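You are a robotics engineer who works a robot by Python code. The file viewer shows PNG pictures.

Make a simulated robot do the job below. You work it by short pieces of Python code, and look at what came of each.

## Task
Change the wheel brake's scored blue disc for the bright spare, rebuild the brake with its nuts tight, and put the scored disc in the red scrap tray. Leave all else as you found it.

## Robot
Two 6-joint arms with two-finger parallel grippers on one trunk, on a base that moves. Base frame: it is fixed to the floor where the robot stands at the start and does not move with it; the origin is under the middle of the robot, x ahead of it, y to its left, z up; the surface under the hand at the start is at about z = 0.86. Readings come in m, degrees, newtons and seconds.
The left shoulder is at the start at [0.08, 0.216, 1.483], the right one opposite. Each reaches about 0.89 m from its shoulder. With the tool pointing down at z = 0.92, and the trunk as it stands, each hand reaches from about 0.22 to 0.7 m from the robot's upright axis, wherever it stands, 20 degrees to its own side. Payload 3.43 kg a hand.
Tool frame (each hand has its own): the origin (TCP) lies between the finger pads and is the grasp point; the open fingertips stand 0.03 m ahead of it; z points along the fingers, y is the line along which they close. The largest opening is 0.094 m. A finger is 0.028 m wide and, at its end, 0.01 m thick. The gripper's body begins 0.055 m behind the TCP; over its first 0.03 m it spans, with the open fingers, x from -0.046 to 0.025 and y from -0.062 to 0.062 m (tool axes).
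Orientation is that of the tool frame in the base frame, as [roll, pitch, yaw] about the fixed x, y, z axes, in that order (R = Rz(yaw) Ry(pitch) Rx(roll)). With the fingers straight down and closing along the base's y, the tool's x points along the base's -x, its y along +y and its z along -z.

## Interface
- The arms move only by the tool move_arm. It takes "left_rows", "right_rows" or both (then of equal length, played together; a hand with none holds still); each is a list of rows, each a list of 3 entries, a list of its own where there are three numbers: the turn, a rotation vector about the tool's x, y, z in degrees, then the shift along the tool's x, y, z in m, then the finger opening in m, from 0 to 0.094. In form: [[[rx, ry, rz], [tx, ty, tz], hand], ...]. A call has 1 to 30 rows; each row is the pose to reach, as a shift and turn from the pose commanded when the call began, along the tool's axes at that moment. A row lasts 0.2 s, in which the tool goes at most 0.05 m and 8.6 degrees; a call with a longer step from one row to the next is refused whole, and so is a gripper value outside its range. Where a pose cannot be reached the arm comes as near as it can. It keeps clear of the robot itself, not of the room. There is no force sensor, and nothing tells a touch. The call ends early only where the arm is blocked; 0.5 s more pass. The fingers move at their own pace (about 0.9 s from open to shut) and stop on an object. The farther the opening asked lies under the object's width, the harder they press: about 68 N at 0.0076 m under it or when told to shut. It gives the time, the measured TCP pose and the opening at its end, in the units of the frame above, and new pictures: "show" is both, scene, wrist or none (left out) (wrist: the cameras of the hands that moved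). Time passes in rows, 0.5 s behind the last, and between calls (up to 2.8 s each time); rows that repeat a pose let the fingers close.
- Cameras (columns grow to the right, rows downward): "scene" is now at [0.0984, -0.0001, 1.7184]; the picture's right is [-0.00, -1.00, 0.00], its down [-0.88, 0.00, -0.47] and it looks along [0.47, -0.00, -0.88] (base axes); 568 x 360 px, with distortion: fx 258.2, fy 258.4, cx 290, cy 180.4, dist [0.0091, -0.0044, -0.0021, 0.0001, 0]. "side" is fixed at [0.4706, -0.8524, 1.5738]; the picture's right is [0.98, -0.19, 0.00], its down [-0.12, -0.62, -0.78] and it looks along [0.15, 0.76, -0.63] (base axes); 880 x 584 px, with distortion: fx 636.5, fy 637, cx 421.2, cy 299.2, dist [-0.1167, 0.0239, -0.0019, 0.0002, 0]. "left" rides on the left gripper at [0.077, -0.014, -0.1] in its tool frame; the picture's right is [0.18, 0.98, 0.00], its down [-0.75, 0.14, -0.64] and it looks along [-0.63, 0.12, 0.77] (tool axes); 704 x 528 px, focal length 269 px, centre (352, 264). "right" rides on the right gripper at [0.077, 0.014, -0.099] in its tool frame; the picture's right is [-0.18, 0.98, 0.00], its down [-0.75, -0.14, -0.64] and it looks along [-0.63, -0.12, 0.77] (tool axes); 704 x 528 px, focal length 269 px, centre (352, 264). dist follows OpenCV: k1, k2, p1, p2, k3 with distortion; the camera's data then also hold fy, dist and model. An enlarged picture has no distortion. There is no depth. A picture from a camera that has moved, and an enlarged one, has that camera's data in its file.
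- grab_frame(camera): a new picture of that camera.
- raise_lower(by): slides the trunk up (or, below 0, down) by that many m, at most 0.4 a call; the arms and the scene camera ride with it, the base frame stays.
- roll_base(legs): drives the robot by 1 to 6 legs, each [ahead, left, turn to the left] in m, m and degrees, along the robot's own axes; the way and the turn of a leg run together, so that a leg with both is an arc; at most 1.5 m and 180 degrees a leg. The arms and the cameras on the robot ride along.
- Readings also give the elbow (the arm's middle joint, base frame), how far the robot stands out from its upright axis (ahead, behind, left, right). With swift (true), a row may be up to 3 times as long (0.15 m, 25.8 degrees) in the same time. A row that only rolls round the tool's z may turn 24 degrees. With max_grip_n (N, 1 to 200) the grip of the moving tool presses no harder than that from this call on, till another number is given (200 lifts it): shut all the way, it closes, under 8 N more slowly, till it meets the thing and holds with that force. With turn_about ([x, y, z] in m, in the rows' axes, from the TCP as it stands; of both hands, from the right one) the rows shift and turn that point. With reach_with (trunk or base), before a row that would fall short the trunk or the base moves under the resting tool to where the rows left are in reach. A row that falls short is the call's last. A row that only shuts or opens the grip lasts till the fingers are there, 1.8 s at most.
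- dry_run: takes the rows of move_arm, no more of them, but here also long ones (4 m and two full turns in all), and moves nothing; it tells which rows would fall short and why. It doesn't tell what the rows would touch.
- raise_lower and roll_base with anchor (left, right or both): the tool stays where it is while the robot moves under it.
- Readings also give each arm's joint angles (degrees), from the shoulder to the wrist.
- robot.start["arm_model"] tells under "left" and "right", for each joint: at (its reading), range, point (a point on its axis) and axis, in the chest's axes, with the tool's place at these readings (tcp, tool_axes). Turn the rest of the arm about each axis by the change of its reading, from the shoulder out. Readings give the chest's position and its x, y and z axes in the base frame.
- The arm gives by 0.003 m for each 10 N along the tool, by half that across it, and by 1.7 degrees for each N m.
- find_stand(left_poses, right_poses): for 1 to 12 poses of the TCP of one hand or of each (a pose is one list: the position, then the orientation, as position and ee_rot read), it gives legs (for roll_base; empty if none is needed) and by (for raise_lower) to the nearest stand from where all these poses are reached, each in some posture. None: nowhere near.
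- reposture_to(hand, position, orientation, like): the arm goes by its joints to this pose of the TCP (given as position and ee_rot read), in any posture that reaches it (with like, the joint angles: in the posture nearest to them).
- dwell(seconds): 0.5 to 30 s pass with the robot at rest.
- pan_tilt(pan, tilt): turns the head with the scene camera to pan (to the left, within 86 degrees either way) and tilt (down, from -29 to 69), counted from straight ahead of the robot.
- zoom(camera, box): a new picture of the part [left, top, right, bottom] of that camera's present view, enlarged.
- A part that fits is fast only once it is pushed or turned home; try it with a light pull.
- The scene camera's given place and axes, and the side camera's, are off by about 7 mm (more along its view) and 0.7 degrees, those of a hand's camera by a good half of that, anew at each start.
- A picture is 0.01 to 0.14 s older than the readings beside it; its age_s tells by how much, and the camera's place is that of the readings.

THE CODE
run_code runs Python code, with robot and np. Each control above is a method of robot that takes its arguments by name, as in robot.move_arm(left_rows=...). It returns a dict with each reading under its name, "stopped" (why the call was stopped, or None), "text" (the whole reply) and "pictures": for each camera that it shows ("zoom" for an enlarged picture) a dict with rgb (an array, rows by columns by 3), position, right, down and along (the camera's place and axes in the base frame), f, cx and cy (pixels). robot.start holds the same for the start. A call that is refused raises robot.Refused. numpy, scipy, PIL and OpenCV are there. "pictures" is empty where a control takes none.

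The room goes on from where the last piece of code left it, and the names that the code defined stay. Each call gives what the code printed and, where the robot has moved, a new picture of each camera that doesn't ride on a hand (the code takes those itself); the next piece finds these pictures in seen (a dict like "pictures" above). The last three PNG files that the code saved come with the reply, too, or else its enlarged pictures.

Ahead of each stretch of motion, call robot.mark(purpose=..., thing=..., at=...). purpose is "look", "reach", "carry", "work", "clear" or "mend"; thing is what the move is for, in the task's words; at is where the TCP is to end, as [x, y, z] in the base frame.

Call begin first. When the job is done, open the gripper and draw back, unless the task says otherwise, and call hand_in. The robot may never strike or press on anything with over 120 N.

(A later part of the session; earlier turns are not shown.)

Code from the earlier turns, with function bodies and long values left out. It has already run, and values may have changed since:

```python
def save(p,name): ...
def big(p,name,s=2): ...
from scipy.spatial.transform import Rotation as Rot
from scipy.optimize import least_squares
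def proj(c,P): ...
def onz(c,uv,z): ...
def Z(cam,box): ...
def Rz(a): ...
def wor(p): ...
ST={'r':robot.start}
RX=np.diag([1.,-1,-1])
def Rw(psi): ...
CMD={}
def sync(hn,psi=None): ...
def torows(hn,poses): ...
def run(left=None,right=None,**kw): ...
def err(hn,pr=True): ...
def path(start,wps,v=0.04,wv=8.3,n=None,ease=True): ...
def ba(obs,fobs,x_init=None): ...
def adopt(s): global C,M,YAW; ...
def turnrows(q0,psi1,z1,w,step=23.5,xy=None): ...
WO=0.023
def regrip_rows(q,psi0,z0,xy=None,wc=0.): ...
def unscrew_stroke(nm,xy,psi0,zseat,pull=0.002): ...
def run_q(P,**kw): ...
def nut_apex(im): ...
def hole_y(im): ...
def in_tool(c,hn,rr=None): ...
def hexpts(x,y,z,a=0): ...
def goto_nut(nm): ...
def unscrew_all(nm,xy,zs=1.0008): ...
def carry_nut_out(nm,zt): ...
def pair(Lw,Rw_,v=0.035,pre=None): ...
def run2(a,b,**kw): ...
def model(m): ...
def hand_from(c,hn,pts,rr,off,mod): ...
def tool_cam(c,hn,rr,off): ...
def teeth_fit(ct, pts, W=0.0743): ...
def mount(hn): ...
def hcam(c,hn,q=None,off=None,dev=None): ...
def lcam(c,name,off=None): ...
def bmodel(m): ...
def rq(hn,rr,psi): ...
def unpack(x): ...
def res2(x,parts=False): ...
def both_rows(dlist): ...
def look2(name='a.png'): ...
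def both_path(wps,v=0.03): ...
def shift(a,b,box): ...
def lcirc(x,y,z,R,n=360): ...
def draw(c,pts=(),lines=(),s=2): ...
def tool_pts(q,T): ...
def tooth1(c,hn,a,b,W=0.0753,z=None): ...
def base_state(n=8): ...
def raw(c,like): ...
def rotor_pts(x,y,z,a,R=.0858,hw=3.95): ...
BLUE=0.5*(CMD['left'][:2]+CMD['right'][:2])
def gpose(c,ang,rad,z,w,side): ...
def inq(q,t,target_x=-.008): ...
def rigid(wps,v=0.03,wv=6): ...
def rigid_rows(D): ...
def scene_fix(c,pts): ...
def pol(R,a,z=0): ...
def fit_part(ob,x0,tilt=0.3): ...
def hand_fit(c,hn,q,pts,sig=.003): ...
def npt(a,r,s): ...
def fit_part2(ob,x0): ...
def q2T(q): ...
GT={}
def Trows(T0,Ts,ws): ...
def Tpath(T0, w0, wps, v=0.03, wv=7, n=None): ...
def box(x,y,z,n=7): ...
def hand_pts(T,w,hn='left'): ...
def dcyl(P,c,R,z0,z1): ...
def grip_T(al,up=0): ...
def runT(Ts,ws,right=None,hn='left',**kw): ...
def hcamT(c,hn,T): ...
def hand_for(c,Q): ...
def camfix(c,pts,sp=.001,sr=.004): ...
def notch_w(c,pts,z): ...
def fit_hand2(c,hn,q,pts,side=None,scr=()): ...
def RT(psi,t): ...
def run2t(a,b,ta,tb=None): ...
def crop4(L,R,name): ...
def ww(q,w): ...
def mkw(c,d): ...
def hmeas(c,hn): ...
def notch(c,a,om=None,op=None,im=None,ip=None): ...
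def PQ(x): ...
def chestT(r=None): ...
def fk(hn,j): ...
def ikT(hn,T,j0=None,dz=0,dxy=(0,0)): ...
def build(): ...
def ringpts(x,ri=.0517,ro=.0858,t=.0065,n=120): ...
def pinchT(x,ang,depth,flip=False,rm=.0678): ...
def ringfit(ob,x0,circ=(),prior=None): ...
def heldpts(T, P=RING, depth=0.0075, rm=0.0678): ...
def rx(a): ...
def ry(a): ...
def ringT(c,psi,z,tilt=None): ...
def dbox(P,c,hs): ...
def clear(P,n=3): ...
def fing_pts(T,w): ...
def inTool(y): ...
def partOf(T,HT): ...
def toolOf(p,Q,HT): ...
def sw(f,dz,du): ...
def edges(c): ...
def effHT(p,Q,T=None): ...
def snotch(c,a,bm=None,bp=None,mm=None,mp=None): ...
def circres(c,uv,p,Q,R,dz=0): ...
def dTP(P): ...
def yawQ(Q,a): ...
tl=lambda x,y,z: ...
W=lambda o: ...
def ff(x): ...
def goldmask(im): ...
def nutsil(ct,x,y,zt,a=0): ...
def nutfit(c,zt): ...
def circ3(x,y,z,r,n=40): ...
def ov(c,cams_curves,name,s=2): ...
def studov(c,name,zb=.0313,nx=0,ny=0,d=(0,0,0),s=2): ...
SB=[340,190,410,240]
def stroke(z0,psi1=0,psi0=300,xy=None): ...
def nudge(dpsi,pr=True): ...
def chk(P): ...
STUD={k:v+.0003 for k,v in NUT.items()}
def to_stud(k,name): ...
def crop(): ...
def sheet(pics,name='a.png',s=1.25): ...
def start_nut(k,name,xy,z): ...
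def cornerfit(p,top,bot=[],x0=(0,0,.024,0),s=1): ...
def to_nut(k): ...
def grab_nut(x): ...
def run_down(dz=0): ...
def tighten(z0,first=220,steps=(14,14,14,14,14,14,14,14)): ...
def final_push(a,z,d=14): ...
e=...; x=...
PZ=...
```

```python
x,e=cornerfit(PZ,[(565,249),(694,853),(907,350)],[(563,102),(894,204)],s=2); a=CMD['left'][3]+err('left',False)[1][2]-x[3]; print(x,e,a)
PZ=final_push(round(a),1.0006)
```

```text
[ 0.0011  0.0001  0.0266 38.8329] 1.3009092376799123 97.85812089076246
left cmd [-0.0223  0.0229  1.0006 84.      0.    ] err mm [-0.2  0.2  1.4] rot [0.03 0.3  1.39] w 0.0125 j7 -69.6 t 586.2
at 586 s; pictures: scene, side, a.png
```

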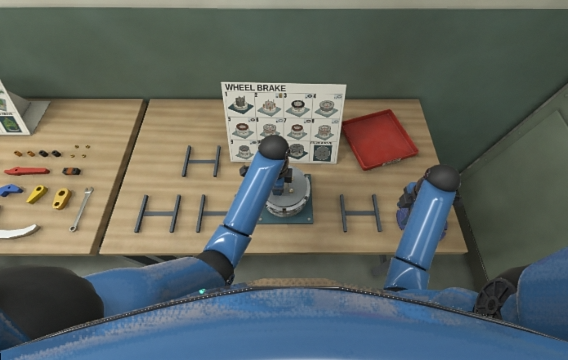

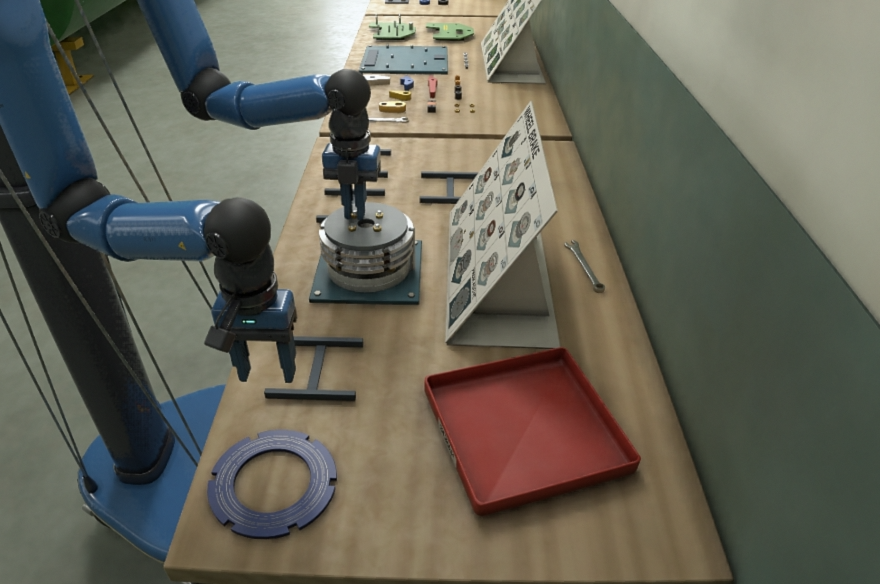

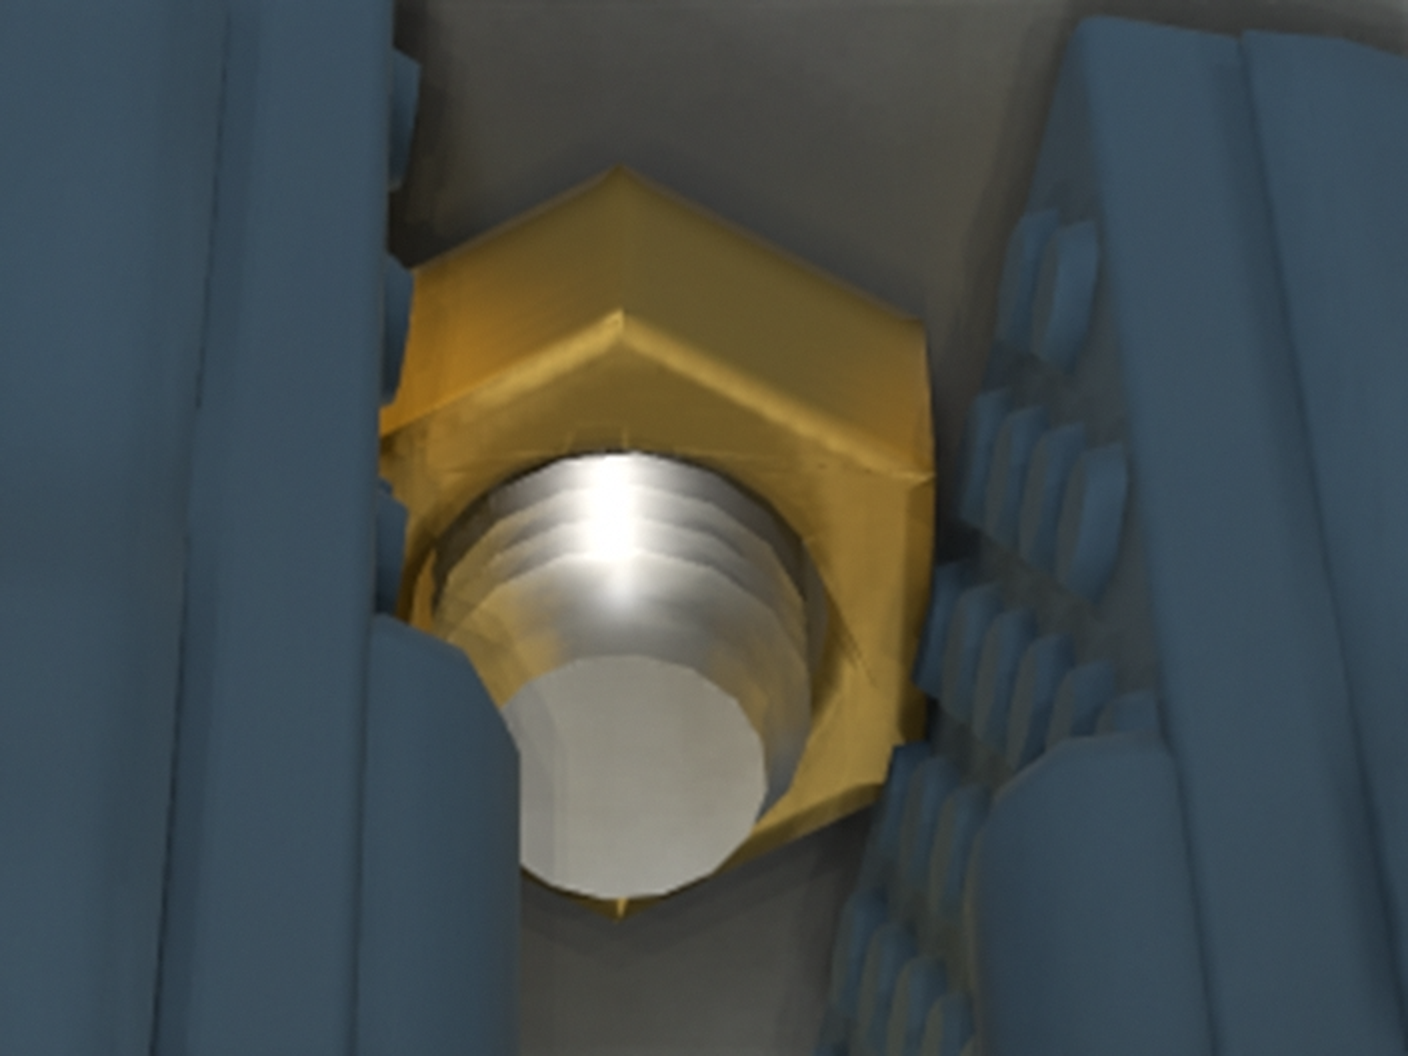

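```python
def hop(k,psi,z,name):
    c=CMD['left'].copy(); a=c[:2]; s=STUD[k]; f=lambda t:a+(s-a)*t; g=lambda t:c[3]+(psi-c[3])*t
    o=ww(c,WO); P=[o,np.r_[a,1.009,g(.05),WO],np.r_[f(.08),1.0185,g(.2),WO],np.r_[f(.5),1.020,g(.55),WO],np.r_[f(.95),1.018,g(.9),WO],np.r_[s,1.009,psi,WO],np.r_[s,z+.002,psi,WO],np.r_[s,z,psi,WO]]
    assert abs(psi-c[3])*.35<8.3
    print(chk(P))
    robot.mark(purpose='reach',thing=name,at=wor(np.r_[s,z]).ravel().tolist())
    r=run_q(P+[ww(P[-1],0)]); err('left'); p0=crop()
    robot.mark(purpose='work',thing=name,at=wor(np.r_[s,z]).ravel().tolist())
    return p0
pics=[hop('FL',90,1.0012,'far-left nut')]
for i in range(6):
    w,lag=nudge(14); pics.append(crop())
    if w>.01235: break
sheet(pics[-5:],'b.png',s=1.0); PZ=Z('left',[330,205,385,246]); big(PZ,'a.png')
```

```text
[('TP', 0.6), ('stud2', 7.2), ('stud2', 7.3), ('stud0', 7.8), ('stud0', 8.0), ('stud0', 7.2), ('TP', 3.2), ('TP', 1.2)]
left cmd [ 0.0229  0.0229  1.0012 90.      0.    ] err mm [-0.8  1.2  0.5] rot [-0.2   0.1   0.19] w 0.0117 j7 -67.2 t 589.7
left cmd [ 0.0229  0.0229  1.0012 76.      0.    ] err mm [-0.7  1.1  0.5] rot [0.05 0.19 1.29] w 0.0123 j7 -80.1 t 590.3
left cmd [ 0.0229  0.0229  1.0011 62.      0.    ] err mm [-1.3  2.  -0.6] rot [0.14 0.27 0.99] w 0.0134 j7 -94.5 t 590.8
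at 591 s; pictures: scene, side, b.png, a.png
```

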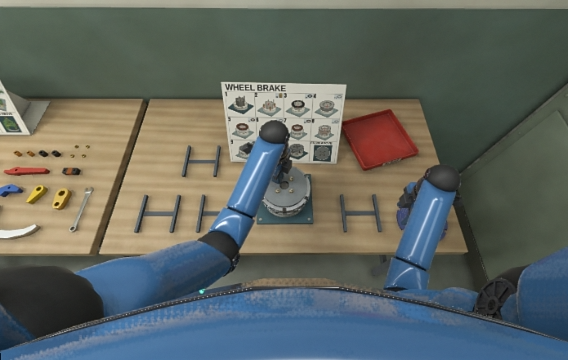

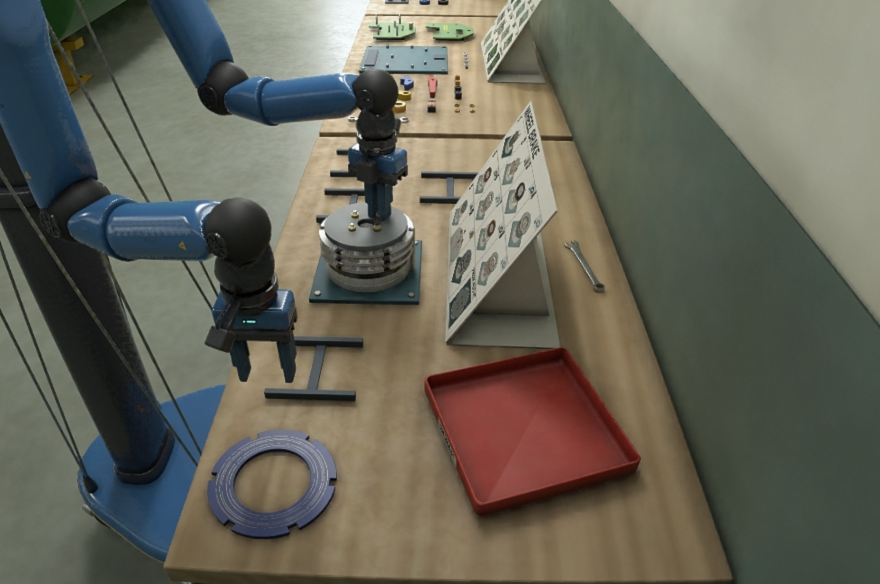

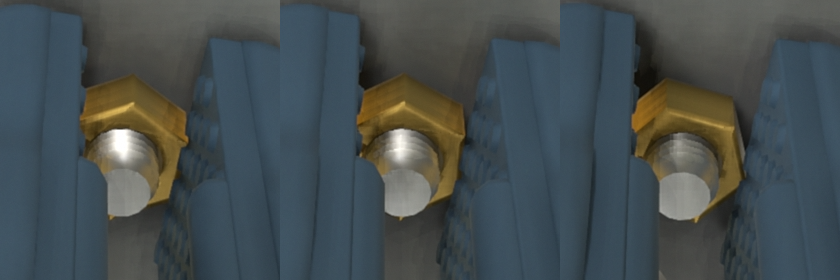

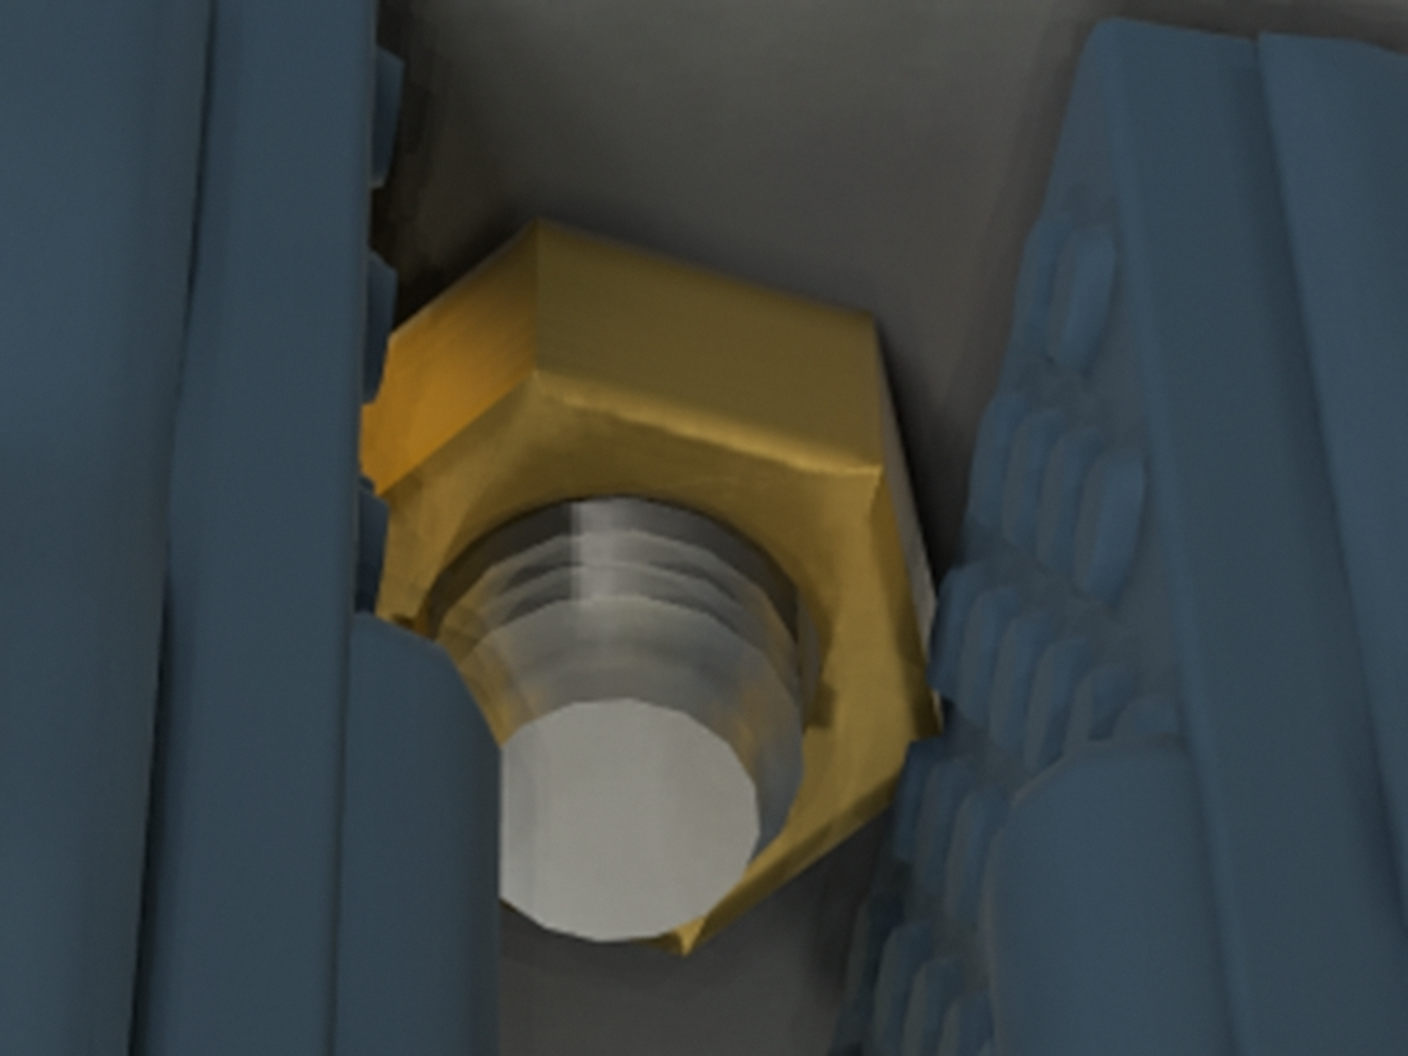

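```python
print(BLUE); print({k:robot.start[k] for k in ('left_position','left_ee_rot','right_position','right_ee_rot','left_joint angles')})
save(Z('side',[190,400,370,560]),'a.png'); save(Z('side',[410,335,660,525]),'b.png'); big(Z('scene',[335,100,430,180]),'c.png')
```

```text
[-0.0868 -0.4848]
{'left_position': [0.5019, 0.3014, 0.9995], 'left_ee_rot': [180.0, 0.0, 180.0], 'right_position': [0.6238, -0.1349, 1.1043], 'right_ee_rot': [-180.0, 0.1, 180.0], 'left_joint angles': [11.5, 13.0, 0.0, 95.8, 0.0, -108.8, -11.5]}
at 591 s; pictures: a.png, b.png, c.png
```

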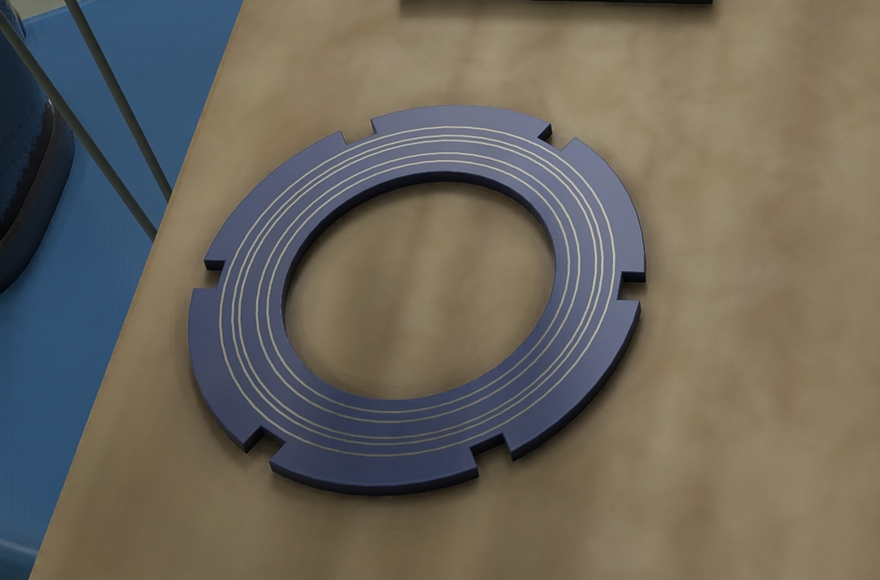

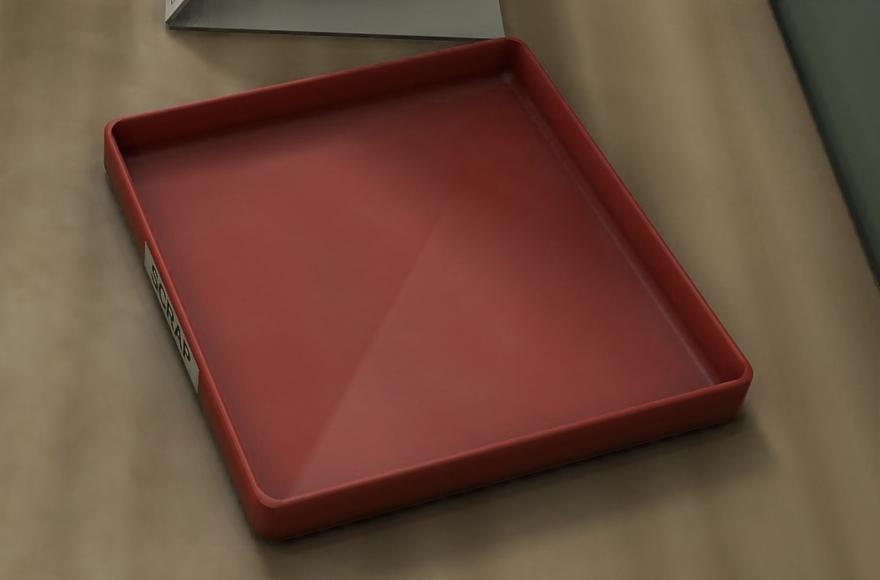

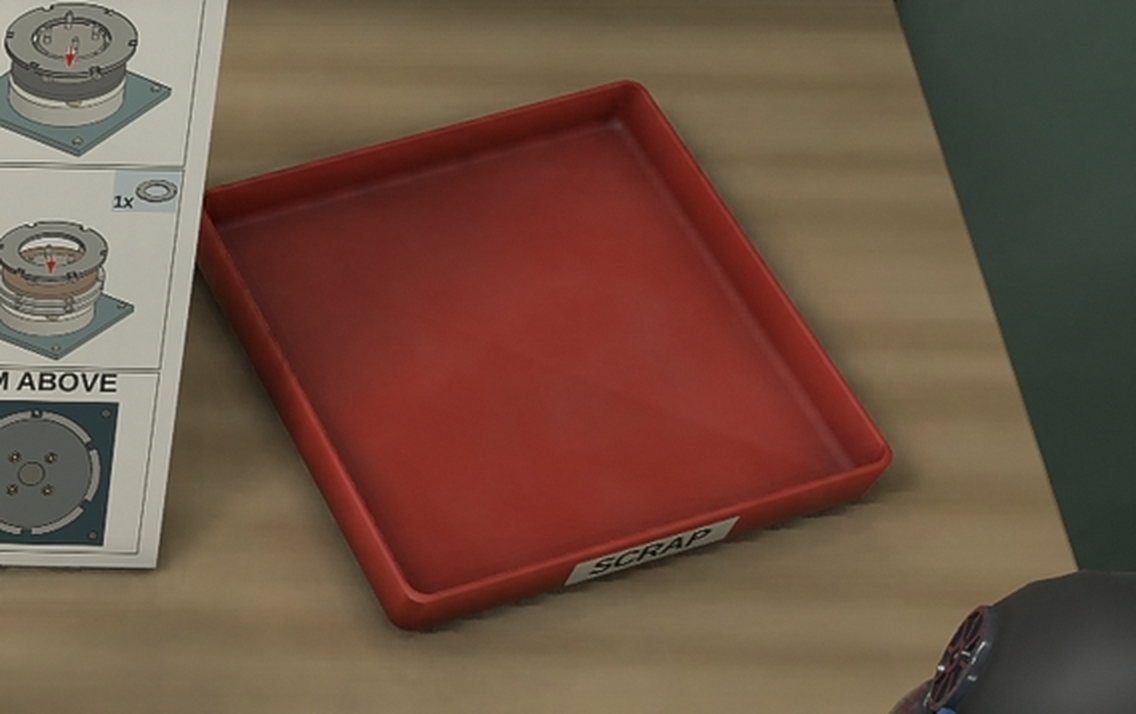

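```python
Ta=lcam(Z('side',[410,335,660,525]),'side'); Tb=lcam(Z('scene',[335,100,430,180]),'scene'); Tc=lcam(Z('side',[190,400,370,560]),'side')
for z in (.885,.89):
    A=onz(Ta,np.array([[104,121],[516,35],[755,377],[264,511]],float),z); B=onz(Tb,np.array([[410,606],[198,190],[634,76],[896,462]],float)/2,z)
    print(z,A[:,:2].round(3).tolist(),A.mean(0).round(3),B[:,:2].round(3).tolist(),B.mean(0).round(3))
def tri(c1,u1,c2,u2):
    s=least_squares(lambda p:np.r_[proj(c1,p)[0]-u1,proj(c2,p)[0]-u2],[.2,-.4,.88]); return s.x.round(4),s.fun.round(1)
print(tri(Ta,[104,121],Tb,[205,303]),tri(Ta,[755,377],Tb,[317,38]),tri(Ta,[264,511],Tb,[448,231]))
N=onz(Tc,np.array([[646,272],[641,300],[512,452],[478,469],[270,462],[244,443],[193,288],[204,261],[341,131],[371,118],[551,124],[575,137]],float),.8675); print(N.mean(0),np.degrees(np.arctan2(*(N-N.mean(0))[:,1::-1].T)).round(1))
G0=np.r_[BLUE+.0678*np.array([np.cos(np.radians(150)),np.sin(np.radians(150))]),.8925,240]; print(G0)
for dz in (0,-.05,-.08,-.1,-.12,-.15):
    print(dz,[ikT('right',q2T(q),dz=dz) for q in (G0,np.r_[G0[:2],.96,240],[.2,-.346,.95,240],[.2,-.346,.895,240])])
```

```text
0.885 [[0.114, -0.3], [0.339, -0.227], [0.413, -0.453], [0.187, -0.528]] [ 0.263 -0.377  0.885] [[0.116, -0.306], [0.345, -0.238], [0.417, -0.459], [0.189, -0.533]] [ 0.267 -0.384  0.885]
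0.89 [[0.114, -0.305], [0.337, -0.233], [0.411, -0.457], [0.186, -0.532]] [ 0.262 -0.381  0.89 ] [[0.113, -0.304], [0.341, -0.236], [0.412, -0.456], [0.186, -0.53]] [ 0.263 -0.382  0.89 ]
(array([ 0.1136, -0.3045,  0.8896]), array([-0.3,  0.2, -0.2, -0.5])) (array([ 0.4113, -0.4564,  0.8899]), array([ 0.3, -0.2,  0.2,  0.7])) (array([ 0.1864, -0.5309,  0.889 ]), array([ 0.2, -0.1,  0.2,  0.4]))
[-0.0874 -0.4846  0.8675] [   4.2   -4.2  -56.   -64.6 -115.9 -124.8 -176.1  175.7  124.   115.4   63.9   55.5]
[ -0.1455  -0.4509   0.8925 240.    ]
0 [array([  40.1,   -1.7,    0. ,   91. ,   -0. ,  -89.3, -100.2]), array([  40.1,   -2. ,    0. ,  103.4,   -0. , -101.4, -100.3]), None, None]
-0.05 [array([  40.1,   -2.1,    0. ,  100.4,   -0. ,  -98.3, -100.3]), array([  40.1,   -0.7,    0. ,  111.1,   -0. , -110.4, -100.3]), None, None]
-0.08 [array([  40.1,   -1.8,    0. ,  105.5,   -0. , -103.7, -100.3]), array([  40.1,    0.7,    0. ,  115.2,   -0. , -115.9, -100.3]), array([ 10.7,  51.5,   0. ,  32.5,  -0. , -84. , -70.9]), None]
-0.1 [array([  40.1,   -1.3,    0. ,  108.6,   -0. , -107.3, -100.3]), array([  40.1,    1.8,    0. ,  117.7,   -0. , -119.5, -100.3]), array([ 10.7,  50.1,   0. ,  38.9,  -0. , -89. , -70.9]), None]
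-0.12 [array([  40.1,   -0.6,    0. ,  111.5,   -0. , -110.9, -100.3]), array([  40.1,    3.2,    0. ,  120. ,   -0. , -123.2, -100.3]), array([ 10.7,  49.4,   0. ,  43.7,  -0. , -93.2, -70.9]), array([ 10.7,  53.7,   0. ,  25.3,  -0. , -79. , -70.9])]
-0.15 [array([  40.1,    0.8,    0. ,  115.5,   -0. , -116.3, -100.3]), array([  40.1,    5.6,    0. ,  123.2,   -0. , -128.8, -100.3]), array([ 10.7,  49.3,   0. ,  49.3,  -0. , -98.7, -70.9]), array([ 10.7,  50.3,   0. ,  37.5,  -0. , -87.8, -70.9])]
at 591 s; pictures: 757_zoom.png, 758_zoom.png, 759_zoom.png
```

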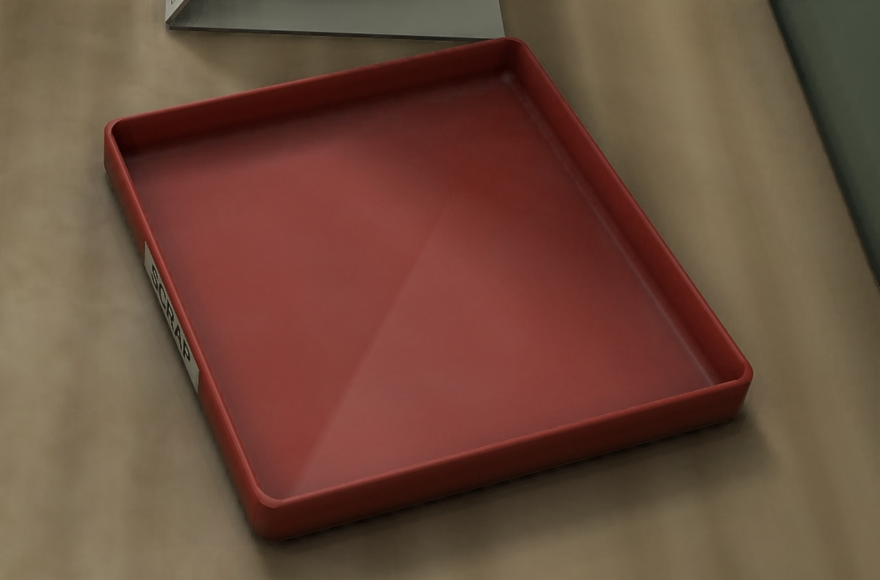

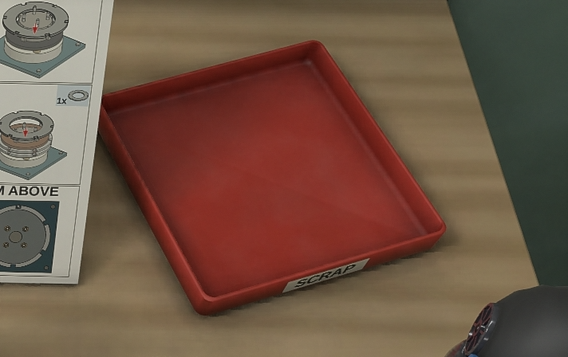

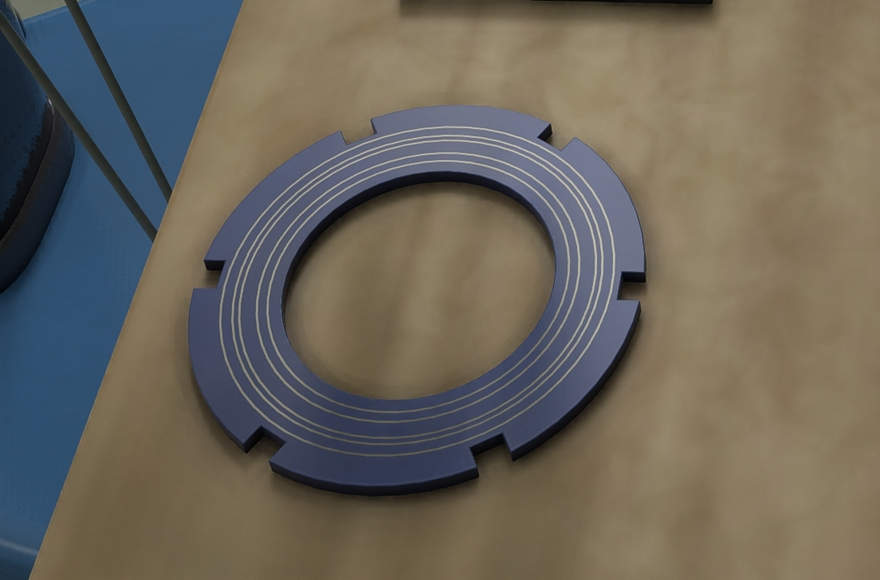

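```python
BLUE=np.array([-.0872,-.4847]); u=np.array([np.cos(np.radians(150)),np.sin(np.radians(150))])
GH=np.r_[BLUE+.0678*u,.910,240,.052]
T0=q2T(CMD['left']); Rt=lambda t,psi:Rot.from_euler('y',-t,degrees=True).as_matrix()@Rz(psi)@RX
print(Rt(25,62)[:,2])
L0=[T0,(T0[0]+[0,0,.008],T0[1])]; W0=[WO,WO]
Ts,ws=Tpath(L0[-1],WO,[(np.array([.0215,.025,1.03]),Rt(1,62),.024),(np.array([-.03,.14,1.09]),Rt(14,62),.04),(np.array([-.10,.27,1.14]),Rt(27,62),.05)],v=.035)
Ts=L0+Ts; ws=W0+ws; print(len(Ts))
j=None
for T,w in zip(Ts,ws):
    j=ikT('left',T,j); print(T[0].round(3),j,clear(hand_pts(T,w),1))
RP=path(CMD['right'],[np.r_[GH[:2]+[.004,.006],.945,244,.052],GH],v=.03,n=len(Ts)); print(np.array(RP).round(3))
for dz,z in ((0,1.05),(0,1.04),(-.13,.92),(-.13,.895),(-.14,.895)): print(dz,z,ikT('right',q2T([.2038,-.347,z,240]),dz=dz))
```

```text
[ 0.4226  0.     -0.9063]
13
[0.023 0.023 1.001] [ -22.5   18.1    0.    85.3    0.  -103.4  -95.3] [('TP', 1.1)]
[0.023 0.023 1.009] [ -22.5   18.2    0.    86.5    0.  -104.7  -95.3] [('stud0', 7.4)]
[0.022 0.024 1.025] [ -22.5   18.1    0.    89.6   -0.3 -107.1  -95.4] [('stud0', 14.7)]
[0.014 0.04  1.05 ] [ -21.5   15.5    0.    98.    -1.4 -110.1  -96.9] [('stud0', 38.2)]
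[0.003 0.067 1.064] [ -19.1   11.6    0.   105.7   -2.3 -111.1  -99.6] [('stud0', 55.9)]
[-0.009  0.095  1.074] [ -16.3    7.8    0.   112.5   -2.8 -111.2 -102.8] [('TP', 72.9)]
[-0.022  0.123  1.083] [ -12.9    4.1    0.   118.6   -2.9 -110.8 -106.2] [('TP', 89.8)]
[-0.035  0.15   1.094] [  -9.1    0.7    0.   124.4   -2.6 -110.3 -109.9] [('TP', 111.2)]
[-0.048  0.177  1.106] [  -4.8   -2.5    0.   129.8   -1.6 -109.5 -113.8] [('TP', 135.9)]
[-0.062  0.203  1.116] [   0.4   -5.6    0.   134.5    0.1 -108.5 -118.2] [('TP', 162.3)]
[-0.077  0.23   1.126] [   6.6   -8.4    0.   138.7    2.6 -107.2 -123.1] [('TP', 189.8)]
[-0.092  0.257  1.136] [  13.8  -10.8    0.   142.1    6.1 -106.1 -128.6] [('TP', 218.0)]
[-0.1   0.27  1.14] [  17.9  -11.9    0.   143.5    8.2 -105.6 -131.6] [('barL', 221.4)]
[[ -0.103  -0.384   0.989 268.457   0.052]
 [ -0.108  -0.392   0.988 265.372   0.052]
 [ -0.113  -0.401   0.985 262.287   0.052]
 [ -0.119  -0.409   0.982 259.202   0.052]
 [ -0.124  -0.417   0.978 256.117   0.052]
 [ -0.129  -0.425   0.972 253.032   0.052]
 [ -0.134  -0.432   0.965 250.015   0.052]
 [ -0.138  -0.439   0.957 247.193   0.052]
 [ -0.141  -0.444   0.948 244.645   0.052]
 [ -0.143  -0.447   0.937 242.65    0.052]
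 [ -0.145  -0.449   0.927 241.323   0.052]
 [ -0.146  -0.451   0.916 240.367   0.052]
 [ -0.146  -0.451   0.91  240.      0.052]]
0 1.05 [ 10.7  51.5   0.   36.1  -0.  -87.6 -70.9]
0 1.04 [ 10.7  52.3   0.   32.7  -0.  -85.  -70.9]
-0.13 0.92 [ 10.7  51.5   0.   36.1  -0.  -87.6 -70.9]
-0.13 0.895 [ 10.7  54.2   0.   26.   -0.  -80.3 -70.9]
-0.14 0.895 [ 10.7  52.8   0.   30.8  -0.  -83.6 -70.9]
at 591 s; pictures: none, as the robot has not moved
```

```python
Ts,ws=Tpath(L0[-1],WO,[(np.array([.0222,.025,1.03]),Rt(1,62),.024),(np.array([.005,.14,1.09]),Rt(13,62),.04),(np.array([-.025,.275,1.14]),Rt(25,62),.05)],v=.033)
Ts=L0+Ts; ws=W0+ws; j=None
for T in Ts: j=ikT('left',T,j); assert j is not None and j[5]>-113,(T[0],j)
print(len(Ts),j)
RP=path(CMD['right'],[np.r_[GH[:2]+[.004,.006],.945,244,.052],GH],v=.03,n=len(Ts))
GT['left']=q2T(CMD['left'])
robot.mark(purpose='reach',thing='scored blue disc',at=wor(np.r_[GH[:2],.893]).ravel().tolist())
r=runT(Ts,ws,right=RP); err('right')
RH=robot.grab_frame(camera='right')['pictures']['right']; big(RH,'a.png'); save(Z('side',[310,185,430,300]),'b.png'); big(Z('scene',[243,160,328,230]),'c.png')
```

```text
13 [  14.1    1.     0.   131.2    6.1 -107.7 -128.8]
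left err [2.8 1.4 2.2] [-0.14  0.26  0.05] w 0.053 [14.1, 1.6, 0.0, 131.0, 6.3, -108.4, -128.7] 594.2 [-0.833, 0.007]
right cmd [ -0.1459  -0.4508   0.91   240.       0.052 ] err mm [-2.  -1.6  0.3] rot [-0.09  0.05 -0.11] w 0.0527 j7 -100.6 t 594.2
at 594 s; pictures: scene, side, a.png, b.png, c.png
```

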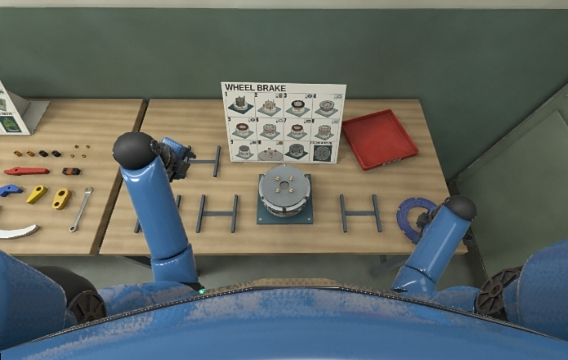

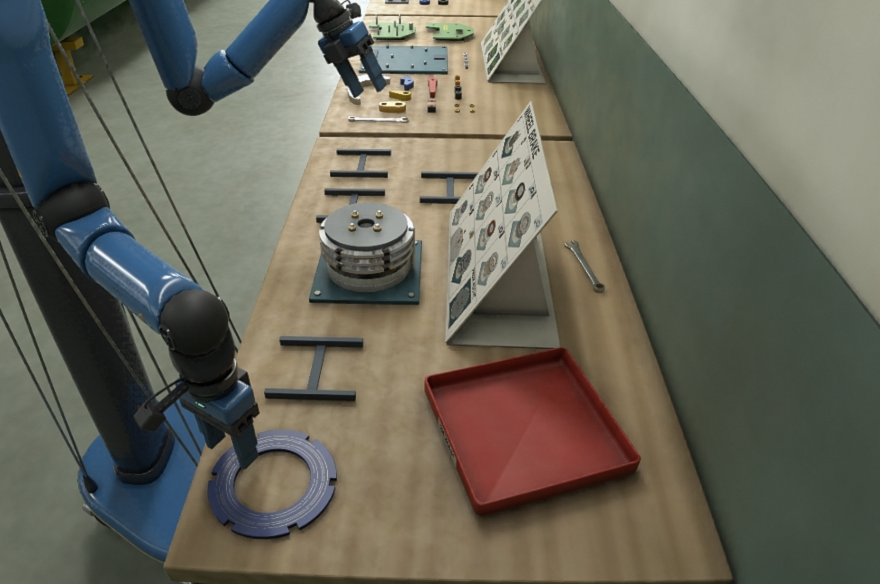

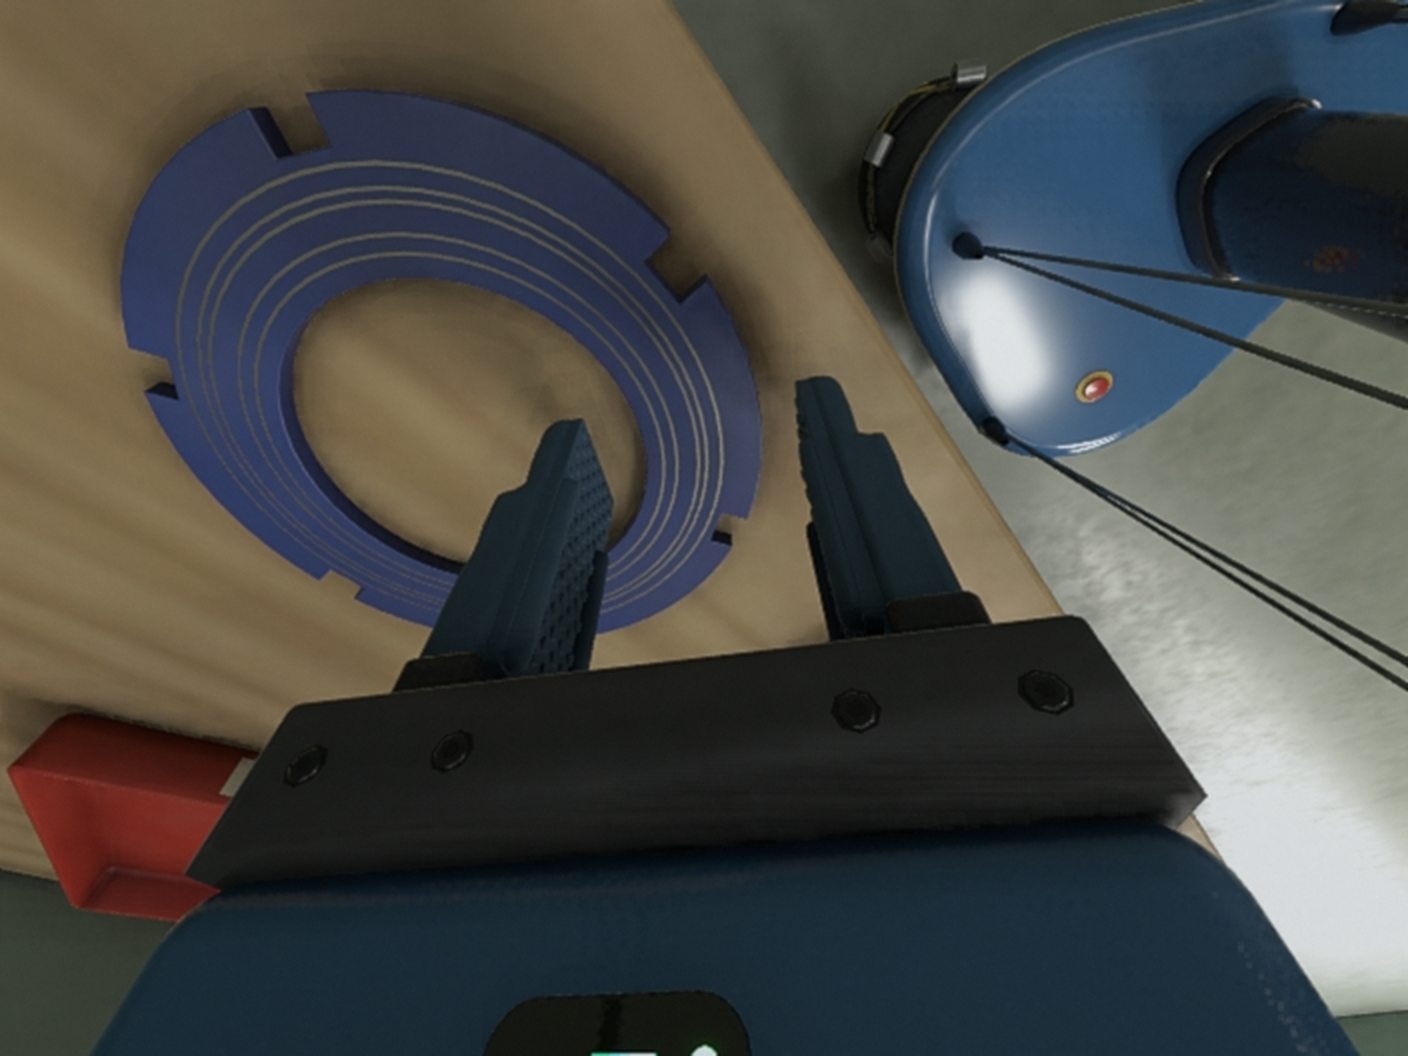

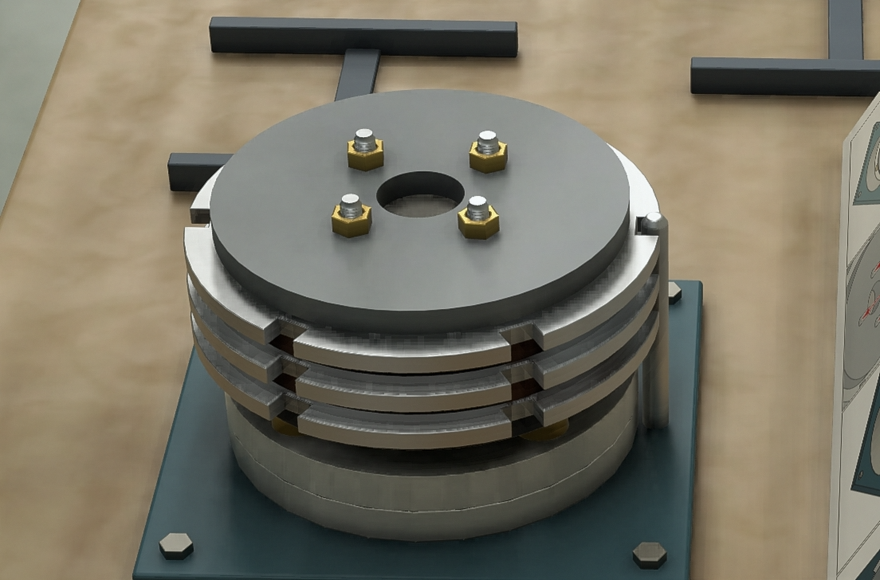

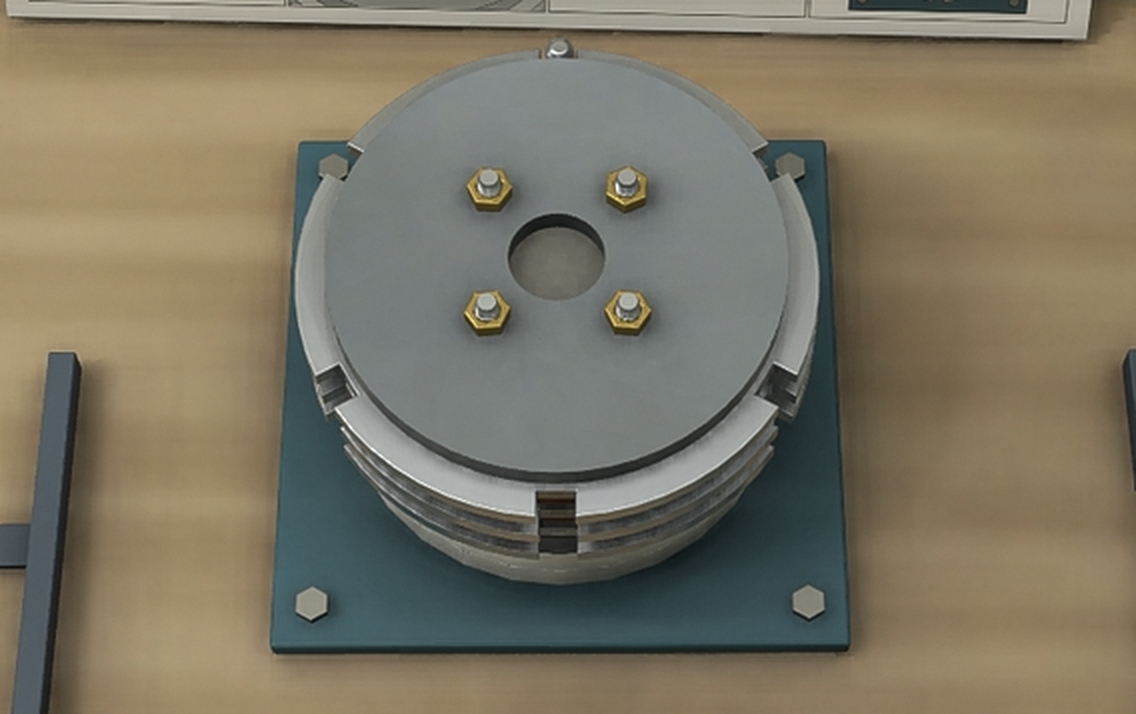

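```python
cr=hcam(RH,'right',CMD['right'])
ob=notch(cr,180,(707,276),(670,232),(682,303),(645,262))+notch(cr,240,(308,92),(250,108),(330,147),(278,157))+notch(cr,300,(129,347),(146,392),(168,358),(177,397))+notch(cr,120,(731,546),(747,517))+notch(cr,0,(320,580),(356,598))
xb=ringfit(ob,np.r_[BLUE,.8675,0,0,0]); print(pinchT(xb,150,.0056))
```

```text
mm [ -86.9 -484.7  867.8] deg [-0.21 -0.11 -0.36] res [-0.2  1.4  0.4  1.  -0.8 -0.2 -0.3 -0.9 -0.8  0.3 -0.3 -0.3  1.5 -1.4  0.2  0.3  0.4  0.2 -0.8 -0.8 -0.1 -0.1  1.7  1.4  1.1 -0.8  0.2  0.2  0.   0.  -1.
  0. ]
(array([-0.1457, -0.4505,  0.8917]), array([[-0.5032, -0.8642,  0.0062],
       [-0.8642,  0.5032, -0.002 ],
       [-0.0014, -0.0064, -1.    ]]))
at 594 s; pictures: none, as the robot has not moved
```

```python
def runR(P,**kw):
    import io,contextlib
    buf=io.StringIO()
    with contextlib.redirect_stdout(buf): r=run(right=P,**kw)
    for l in buf.getvalue().split('\n'):
        if l.startswith('TEXT'):
            x=[t for t in eval(l[5:]) if 'joints allow' not in t]
            if x: print(x)
        elif l: print(l)
    err('right'); return r
q=np.array([-.1457,-.4505,.8921,240,.052])
P=[np.r_[q[:2],z,240,.052] for z in(.904,.898,.894,.8921)]+[ww(q,0)]
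r=runR(P)
R0=robot.grab_frame(camera='right')['pictures']['right']
if .034<r['right_grip_width']<.037:
    robot.mark(purpose='carry',thing='scored blue disc',at=wor([.2038,-.347,.896]).ravel().tolist())
    r=runR([np.r_[q[:2],z,240,0] for z in(.894,.898,.904,.910)])
R1=robot.grab_frame(camera='right')['pictures']['right']; big(R1,'a.png'); big(R0,'b.png')
```

```text
right cmd [ -0.1457  -0.4505   0.8921 240.       0.    ] err mm [-1.4 -1.2 -0.7] rot [-0.09  0.05 -0.21] w 0.0362 j7 -100.3 t 596.3
right cmd [ -0.1457  -0.4505   0.91   240.       0.    ] err mm [-0.9 -2.3 -0.4] rot [ 0.64  0.9  -0.11] w 0.0362 j7 -100.4 t 597.7
at 598 s; pictures: scene, side, a.png, b.png
```

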